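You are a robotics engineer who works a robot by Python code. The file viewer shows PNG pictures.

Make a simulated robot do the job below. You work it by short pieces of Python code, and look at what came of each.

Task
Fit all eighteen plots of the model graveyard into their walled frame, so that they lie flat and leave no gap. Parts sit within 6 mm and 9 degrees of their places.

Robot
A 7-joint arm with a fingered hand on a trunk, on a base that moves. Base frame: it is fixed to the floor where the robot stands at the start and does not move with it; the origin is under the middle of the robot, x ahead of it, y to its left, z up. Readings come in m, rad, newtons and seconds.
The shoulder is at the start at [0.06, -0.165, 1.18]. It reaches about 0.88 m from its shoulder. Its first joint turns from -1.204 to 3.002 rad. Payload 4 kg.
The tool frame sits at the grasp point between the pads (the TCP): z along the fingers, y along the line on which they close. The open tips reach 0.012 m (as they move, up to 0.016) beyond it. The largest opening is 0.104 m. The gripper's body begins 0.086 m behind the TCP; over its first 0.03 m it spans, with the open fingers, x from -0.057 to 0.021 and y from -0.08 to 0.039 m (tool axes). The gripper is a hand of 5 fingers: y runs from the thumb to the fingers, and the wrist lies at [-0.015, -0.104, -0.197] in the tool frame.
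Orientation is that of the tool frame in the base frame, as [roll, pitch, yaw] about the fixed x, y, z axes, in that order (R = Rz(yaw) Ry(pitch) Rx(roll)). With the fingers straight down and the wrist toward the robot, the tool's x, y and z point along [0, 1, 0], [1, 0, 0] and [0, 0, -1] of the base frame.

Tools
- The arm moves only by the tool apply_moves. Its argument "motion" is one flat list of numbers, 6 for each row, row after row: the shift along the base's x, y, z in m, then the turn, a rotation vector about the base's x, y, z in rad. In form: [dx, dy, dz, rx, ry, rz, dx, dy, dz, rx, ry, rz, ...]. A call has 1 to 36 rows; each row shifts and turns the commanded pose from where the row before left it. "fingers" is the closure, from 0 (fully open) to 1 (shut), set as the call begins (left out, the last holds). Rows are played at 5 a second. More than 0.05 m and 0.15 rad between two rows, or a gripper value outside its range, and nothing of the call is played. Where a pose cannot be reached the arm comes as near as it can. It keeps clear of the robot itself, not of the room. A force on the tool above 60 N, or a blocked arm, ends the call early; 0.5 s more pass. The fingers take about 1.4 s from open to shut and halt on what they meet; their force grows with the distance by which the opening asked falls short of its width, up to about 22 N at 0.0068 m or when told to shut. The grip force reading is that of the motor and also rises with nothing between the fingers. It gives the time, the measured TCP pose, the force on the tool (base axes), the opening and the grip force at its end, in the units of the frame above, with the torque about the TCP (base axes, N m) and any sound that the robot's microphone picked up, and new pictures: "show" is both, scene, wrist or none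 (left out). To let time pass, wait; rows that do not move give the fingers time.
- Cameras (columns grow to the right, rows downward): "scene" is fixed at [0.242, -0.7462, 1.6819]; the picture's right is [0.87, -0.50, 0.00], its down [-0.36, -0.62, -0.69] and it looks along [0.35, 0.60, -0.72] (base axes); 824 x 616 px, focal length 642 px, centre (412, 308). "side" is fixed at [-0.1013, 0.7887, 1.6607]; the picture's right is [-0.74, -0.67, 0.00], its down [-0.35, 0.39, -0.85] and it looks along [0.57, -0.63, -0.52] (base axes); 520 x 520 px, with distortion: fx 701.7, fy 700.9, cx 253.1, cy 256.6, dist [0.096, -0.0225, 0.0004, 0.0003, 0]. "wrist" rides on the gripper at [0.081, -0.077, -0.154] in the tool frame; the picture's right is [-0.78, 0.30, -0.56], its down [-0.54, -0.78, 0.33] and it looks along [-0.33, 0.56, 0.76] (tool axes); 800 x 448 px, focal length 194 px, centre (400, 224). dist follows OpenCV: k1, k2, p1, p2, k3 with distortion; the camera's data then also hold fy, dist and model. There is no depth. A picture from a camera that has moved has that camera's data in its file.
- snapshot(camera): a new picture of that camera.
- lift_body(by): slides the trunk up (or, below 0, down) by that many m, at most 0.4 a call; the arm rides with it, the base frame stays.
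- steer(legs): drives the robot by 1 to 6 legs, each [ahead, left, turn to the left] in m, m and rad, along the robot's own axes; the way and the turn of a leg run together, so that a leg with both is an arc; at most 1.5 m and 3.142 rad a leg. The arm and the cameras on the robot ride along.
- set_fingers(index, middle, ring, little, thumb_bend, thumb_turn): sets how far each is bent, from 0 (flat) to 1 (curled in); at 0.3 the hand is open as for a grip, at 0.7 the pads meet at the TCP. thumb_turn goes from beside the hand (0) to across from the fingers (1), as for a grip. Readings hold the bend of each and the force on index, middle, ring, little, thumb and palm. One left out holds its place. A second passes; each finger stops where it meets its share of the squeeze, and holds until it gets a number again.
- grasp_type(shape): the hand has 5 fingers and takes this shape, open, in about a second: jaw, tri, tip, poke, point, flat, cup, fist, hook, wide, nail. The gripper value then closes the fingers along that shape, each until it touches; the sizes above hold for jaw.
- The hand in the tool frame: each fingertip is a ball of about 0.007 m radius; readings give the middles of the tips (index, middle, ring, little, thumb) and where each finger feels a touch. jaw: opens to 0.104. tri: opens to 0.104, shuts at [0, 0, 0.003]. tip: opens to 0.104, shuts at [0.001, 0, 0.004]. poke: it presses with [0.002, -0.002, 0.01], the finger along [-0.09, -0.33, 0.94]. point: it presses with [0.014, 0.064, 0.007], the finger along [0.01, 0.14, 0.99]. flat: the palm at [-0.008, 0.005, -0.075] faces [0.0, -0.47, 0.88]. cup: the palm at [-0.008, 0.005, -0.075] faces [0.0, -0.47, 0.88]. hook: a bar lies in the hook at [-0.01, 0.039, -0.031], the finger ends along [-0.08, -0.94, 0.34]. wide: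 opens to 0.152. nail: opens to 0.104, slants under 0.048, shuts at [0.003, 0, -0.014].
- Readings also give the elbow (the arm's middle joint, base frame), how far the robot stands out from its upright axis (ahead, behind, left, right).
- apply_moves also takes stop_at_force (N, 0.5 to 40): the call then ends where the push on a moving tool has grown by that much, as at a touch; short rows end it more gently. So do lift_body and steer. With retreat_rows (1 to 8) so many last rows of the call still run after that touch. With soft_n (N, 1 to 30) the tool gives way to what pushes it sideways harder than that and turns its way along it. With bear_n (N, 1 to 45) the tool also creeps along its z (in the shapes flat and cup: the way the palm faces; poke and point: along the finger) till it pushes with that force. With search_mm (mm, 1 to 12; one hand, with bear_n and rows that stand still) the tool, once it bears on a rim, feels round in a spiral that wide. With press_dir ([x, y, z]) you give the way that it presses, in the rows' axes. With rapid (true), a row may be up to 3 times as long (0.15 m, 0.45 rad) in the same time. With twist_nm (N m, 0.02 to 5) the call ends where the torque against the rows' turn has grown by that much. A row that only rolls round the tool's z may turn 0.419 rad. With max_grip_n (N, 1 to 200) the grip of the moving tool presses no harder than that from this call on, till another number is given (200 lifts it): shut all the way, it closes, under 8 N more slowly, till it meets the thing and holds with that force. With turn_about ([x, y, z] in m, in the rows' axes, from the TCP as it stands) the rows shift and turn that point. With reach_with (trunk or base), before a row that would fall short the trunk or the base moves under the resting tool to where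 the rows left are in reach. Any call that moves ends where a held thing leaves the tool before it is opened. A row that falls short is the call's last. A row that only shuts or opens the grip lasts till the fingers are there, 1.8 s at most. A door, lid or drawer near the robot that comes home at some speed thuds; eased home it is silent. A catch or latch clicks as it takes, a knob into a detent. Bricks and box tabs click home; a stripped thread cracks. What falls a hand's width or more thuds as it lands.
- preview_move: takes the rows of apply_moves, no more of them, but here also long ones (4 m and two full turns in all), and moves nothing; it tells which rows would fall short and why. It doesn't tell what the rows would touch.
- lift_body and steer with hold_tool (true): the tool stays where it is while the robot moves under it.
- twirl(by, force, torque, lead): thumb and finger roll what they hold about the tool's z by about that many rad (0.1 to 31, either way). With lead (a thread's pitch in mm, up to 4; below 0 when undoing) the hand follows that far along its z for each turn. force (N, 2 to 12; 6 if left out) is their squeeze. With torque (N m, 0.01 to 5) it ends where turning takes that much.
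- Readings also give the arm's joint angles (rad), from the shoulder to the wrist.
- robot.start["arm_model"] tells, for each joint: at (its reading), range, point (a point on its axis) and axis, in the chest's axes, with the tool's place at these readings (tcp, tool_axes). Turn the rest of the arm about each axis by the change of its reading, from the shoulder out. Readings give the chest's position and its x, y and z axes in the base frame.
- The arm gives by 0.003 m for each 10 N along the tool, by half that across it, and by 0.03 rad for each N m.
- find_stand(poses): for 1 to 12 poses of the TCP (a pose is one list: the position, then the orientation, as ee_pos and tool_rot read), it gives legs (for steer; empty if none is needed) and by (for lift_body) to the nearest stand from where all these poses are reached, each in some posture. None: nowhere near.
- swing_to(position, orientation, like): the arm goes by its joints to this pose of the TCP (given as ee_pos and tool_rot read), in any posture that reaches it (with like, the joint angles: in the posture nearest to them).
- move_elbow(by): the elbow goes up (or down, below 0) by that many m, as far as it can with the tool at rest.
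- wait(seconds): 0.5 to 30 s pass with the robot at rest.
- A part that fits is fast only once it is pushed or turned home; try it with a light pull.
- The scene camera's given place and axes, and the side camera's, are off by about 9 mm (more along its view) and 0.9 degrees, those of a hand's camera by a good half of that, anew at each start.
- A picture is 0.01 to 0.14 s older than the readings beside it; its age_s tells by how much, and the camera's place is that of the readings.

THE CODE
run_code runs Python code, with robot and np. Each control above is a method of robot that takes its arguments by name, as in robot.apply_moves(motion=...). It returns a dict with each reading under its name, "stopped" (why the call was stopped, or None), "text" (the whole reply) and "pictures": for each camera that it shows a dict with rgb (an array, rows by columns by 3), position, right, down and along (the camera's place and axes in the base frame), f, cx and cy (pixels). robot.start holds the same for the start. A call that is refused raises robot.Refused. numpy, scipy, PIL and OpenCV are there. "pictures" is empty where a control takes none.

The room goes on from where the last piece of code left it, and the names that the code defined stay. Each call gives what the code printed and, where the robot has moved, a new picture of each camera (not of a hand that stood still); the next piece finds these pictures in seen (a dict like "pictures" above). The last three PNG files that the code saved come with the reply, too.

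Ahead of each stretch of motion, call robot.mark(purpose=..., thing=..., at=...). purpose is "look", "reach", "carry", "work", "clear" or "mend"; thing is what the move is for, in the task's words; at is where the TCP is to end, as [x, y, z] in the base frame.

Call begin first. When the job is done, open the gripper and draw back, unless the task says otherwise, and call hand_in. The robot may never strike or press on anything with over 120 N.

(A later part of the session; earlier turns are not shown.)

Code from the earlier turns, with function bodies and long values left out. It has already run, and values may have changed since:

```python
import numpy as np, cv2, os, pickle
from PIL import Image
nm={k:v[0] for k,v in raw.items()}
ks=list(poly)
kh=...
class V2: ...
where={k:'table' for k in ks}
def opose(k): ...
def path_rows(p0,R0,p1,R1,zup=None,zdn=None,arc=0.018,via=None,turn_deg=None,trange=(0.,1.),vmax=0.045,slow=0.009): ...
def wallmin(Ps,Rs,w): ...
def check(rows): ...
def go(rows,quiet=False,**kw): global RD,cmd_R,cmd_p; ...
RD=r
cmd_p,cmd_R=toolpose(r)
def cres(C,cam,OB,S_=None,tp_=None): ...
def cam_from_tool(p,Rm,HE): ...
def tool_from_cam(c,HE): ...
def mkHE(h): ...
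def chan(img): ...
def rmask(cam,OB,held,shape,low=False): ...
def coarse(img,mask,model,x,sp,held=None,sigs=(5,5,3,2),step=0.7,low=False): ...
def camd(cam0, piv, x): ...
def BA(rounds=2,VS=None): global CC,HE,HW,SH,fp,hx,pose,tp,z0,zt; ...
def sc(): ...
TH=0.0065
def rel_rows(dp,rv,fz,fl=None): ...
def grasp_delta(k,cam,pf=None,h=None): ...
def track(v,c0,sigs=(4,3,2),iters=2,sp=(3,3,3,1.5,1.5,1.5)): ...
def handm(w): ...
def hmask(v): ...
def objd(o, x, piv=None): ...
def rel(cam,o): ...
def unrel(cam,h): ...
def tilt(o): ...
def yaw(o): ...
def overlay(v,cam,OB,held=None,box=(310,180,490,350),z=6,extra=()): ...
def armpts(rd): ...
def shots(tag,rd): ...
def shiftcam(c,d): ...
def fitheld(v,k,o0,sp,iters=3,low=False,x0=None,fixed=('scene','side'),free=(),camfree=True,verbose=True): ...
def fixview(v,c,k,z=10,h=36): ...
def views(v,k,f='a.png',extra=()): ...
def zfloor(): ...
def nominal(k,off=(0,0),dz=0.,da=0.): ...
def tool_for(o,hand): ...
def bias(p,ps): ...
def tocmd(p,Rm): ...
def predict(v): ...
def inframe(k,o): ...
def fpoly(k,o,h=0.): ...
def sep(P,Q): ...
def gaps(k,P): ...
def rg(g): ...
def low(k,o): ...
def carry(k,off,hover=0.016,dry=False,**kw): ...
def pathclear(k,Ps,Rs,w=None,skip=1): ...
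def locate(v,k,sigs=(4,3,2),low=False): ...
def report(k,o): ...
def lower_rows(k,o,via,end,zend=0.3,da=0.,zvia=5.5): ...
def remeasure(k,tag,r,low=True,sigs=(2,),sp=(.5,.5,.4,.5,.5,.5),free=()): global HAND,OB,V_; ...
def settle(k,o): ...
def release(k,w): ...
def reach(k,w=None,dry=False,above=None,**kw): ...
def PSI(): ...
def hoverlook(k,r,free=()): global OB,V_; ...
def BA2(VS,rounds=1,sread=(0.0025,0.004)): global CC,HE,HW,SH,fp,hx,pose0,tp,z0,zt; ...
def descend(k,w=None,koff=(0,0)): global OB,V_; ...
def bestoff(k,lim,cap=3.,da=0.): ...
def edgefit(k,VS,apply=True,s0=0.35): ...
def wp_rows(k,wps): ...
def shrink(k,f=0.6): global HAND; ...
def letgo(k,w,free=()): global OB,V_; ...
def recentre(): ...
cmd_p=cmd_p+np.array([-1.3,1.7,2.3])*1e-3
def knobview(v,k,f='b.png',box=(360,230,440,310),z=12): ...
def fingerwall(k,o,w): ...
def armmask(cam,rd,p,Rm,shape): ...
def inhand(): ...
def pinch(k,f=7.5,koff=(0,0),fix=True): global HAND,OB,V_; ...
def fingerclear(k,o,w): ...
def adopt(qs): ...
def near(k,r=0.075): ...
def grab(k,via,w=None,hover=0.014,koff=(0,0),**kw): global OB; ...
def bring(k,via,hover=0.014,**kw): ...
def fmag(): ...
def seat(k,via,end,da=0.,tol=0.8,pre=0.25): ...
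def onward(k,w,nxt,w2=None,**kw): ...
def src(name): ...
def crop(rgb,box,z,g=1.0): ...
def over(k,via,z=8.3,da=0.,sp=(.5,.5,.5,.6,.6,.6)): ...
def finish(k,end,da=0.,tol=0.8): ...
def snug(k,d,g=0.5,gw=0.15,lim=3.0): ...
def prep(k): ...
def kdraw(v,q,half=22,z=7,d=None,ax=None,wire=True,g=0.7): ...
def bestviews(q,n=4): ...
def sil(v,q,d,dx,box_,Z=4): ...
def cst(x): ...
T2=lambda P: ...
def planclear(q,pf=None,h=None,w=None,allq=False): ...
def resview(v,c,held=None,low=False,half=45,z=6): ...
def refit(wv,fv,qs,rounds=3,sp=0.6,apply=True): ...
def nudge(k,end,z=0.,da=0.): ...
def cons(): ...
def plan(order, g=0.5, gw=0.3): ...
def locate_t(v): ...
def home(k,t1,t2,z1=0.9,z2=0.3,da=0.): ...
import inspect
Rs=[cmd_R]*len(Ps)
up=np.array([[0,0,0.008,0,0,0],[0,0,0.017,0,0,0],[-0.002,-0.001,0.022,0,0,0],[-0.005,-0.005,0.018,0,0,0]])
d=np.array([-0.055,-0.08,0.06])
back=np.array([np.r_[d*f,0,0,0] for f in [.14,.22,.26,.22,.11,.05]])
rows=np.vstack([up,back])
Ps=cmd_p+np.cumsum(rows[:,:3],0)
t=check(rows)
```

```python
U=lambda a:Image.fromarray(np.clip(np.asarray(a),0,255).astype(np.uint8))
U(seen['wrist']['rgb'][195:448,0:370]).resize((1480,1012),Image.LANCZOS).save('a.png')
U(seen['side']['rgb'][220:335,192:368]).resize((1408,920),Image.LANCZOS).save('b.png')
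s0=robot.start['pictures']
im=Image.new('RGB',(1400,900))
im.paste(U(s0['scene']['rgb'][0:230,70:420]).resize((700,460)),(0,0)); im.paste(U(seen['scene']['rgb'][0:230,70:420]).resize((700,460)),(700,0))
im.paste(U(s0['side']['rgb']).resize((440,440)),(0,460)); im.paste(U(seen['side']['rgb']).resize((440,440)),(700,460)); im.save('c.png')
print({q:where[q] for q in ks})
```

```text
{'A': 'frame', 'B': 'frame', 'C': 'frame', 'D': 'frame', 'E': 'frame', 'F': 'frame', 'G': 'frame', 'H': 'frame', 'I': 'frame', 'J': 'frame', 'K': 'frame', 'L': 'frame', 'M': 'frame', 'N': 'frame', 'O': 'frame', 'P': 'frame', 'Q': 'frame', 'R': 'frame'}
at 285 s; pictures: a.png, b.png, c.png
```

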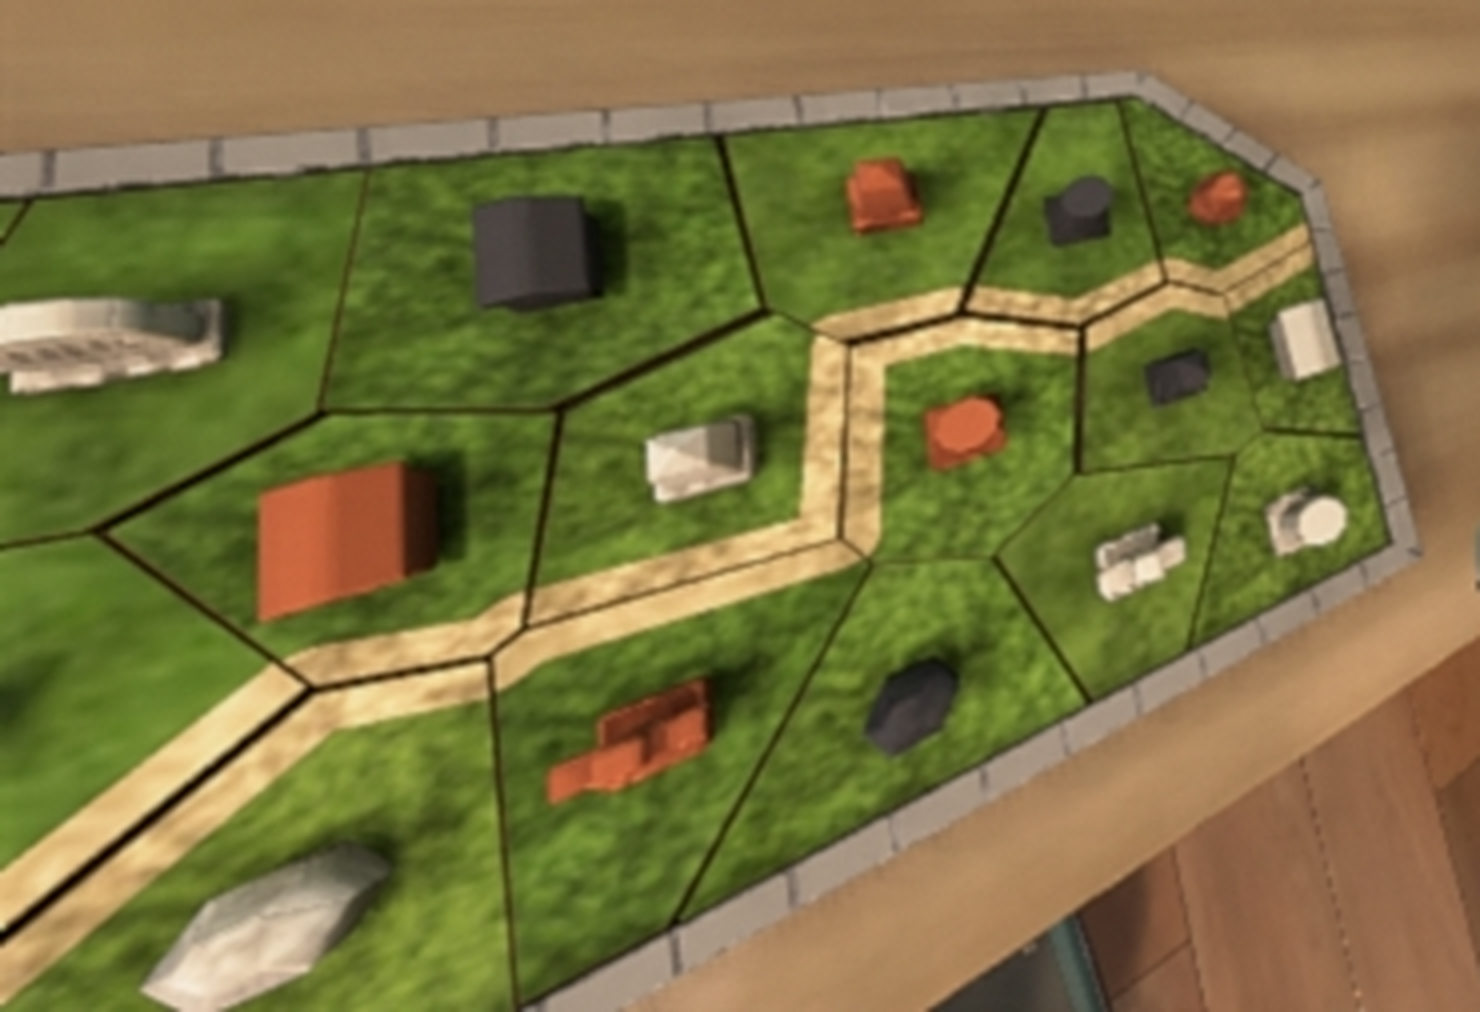

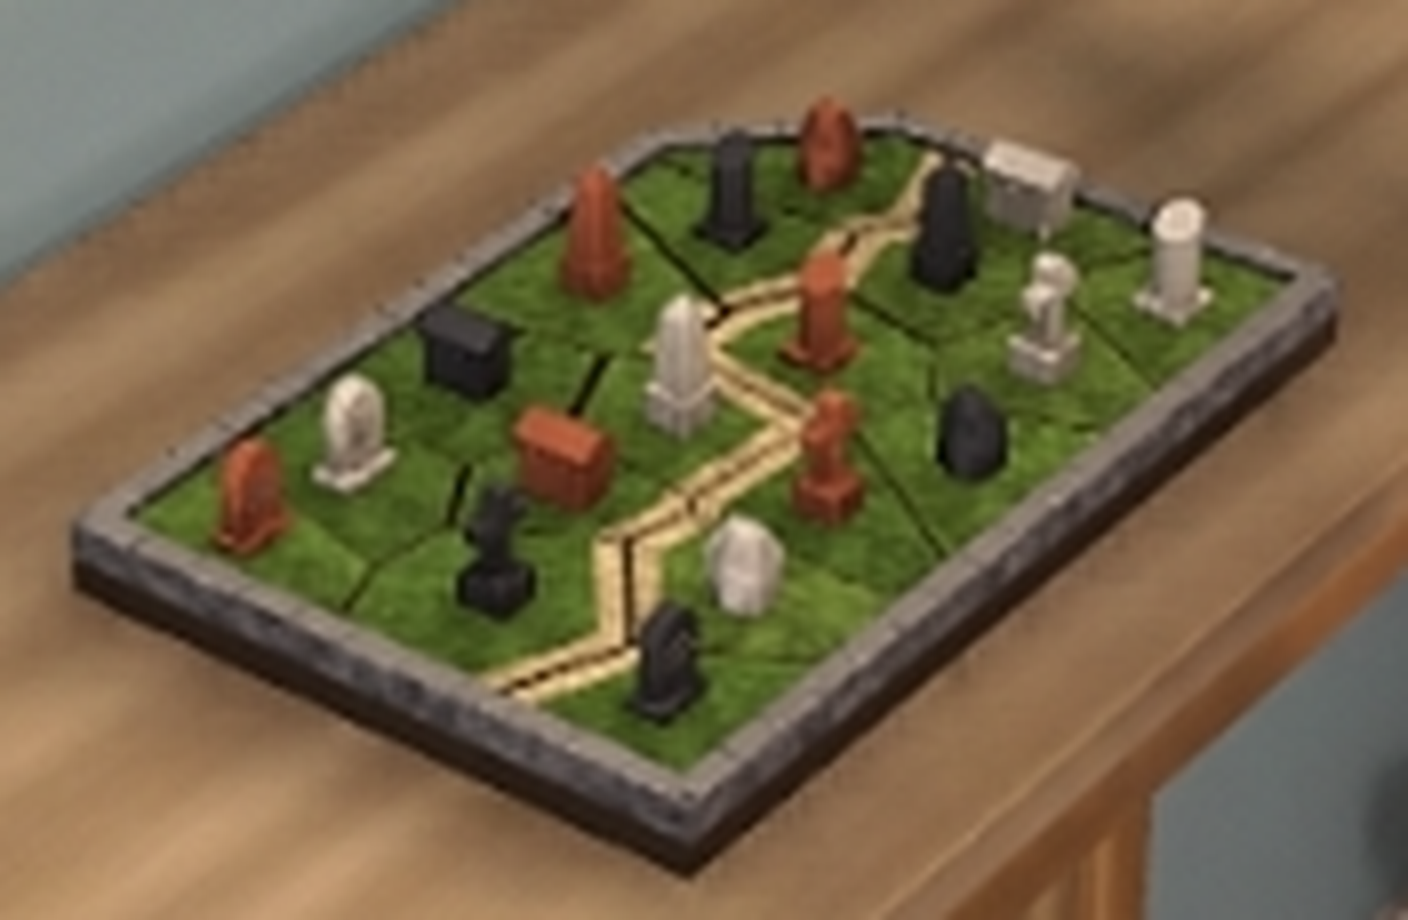

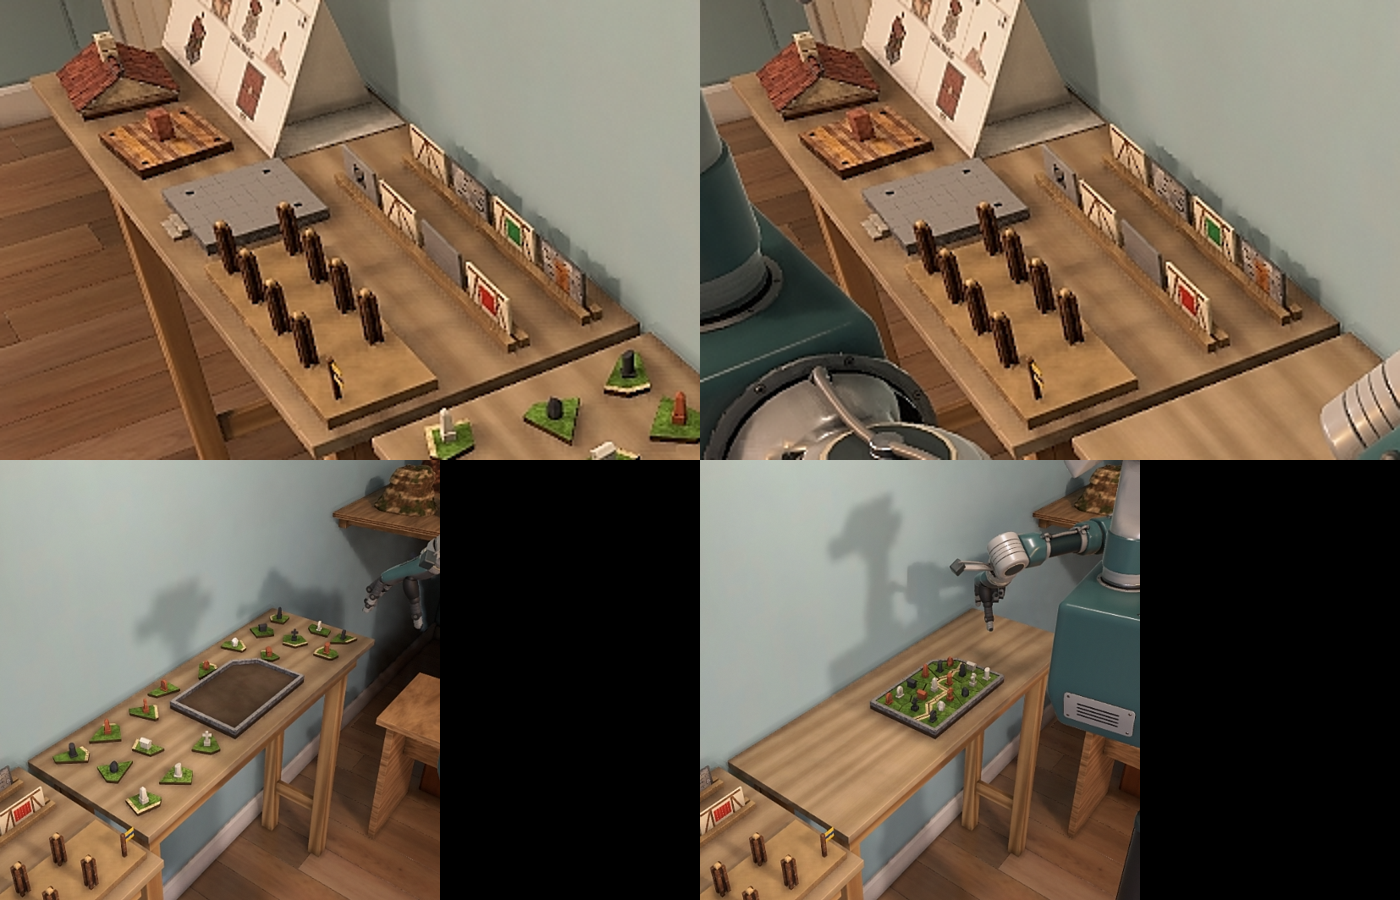

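Request:
hand_in()

```text
Handed in.
```

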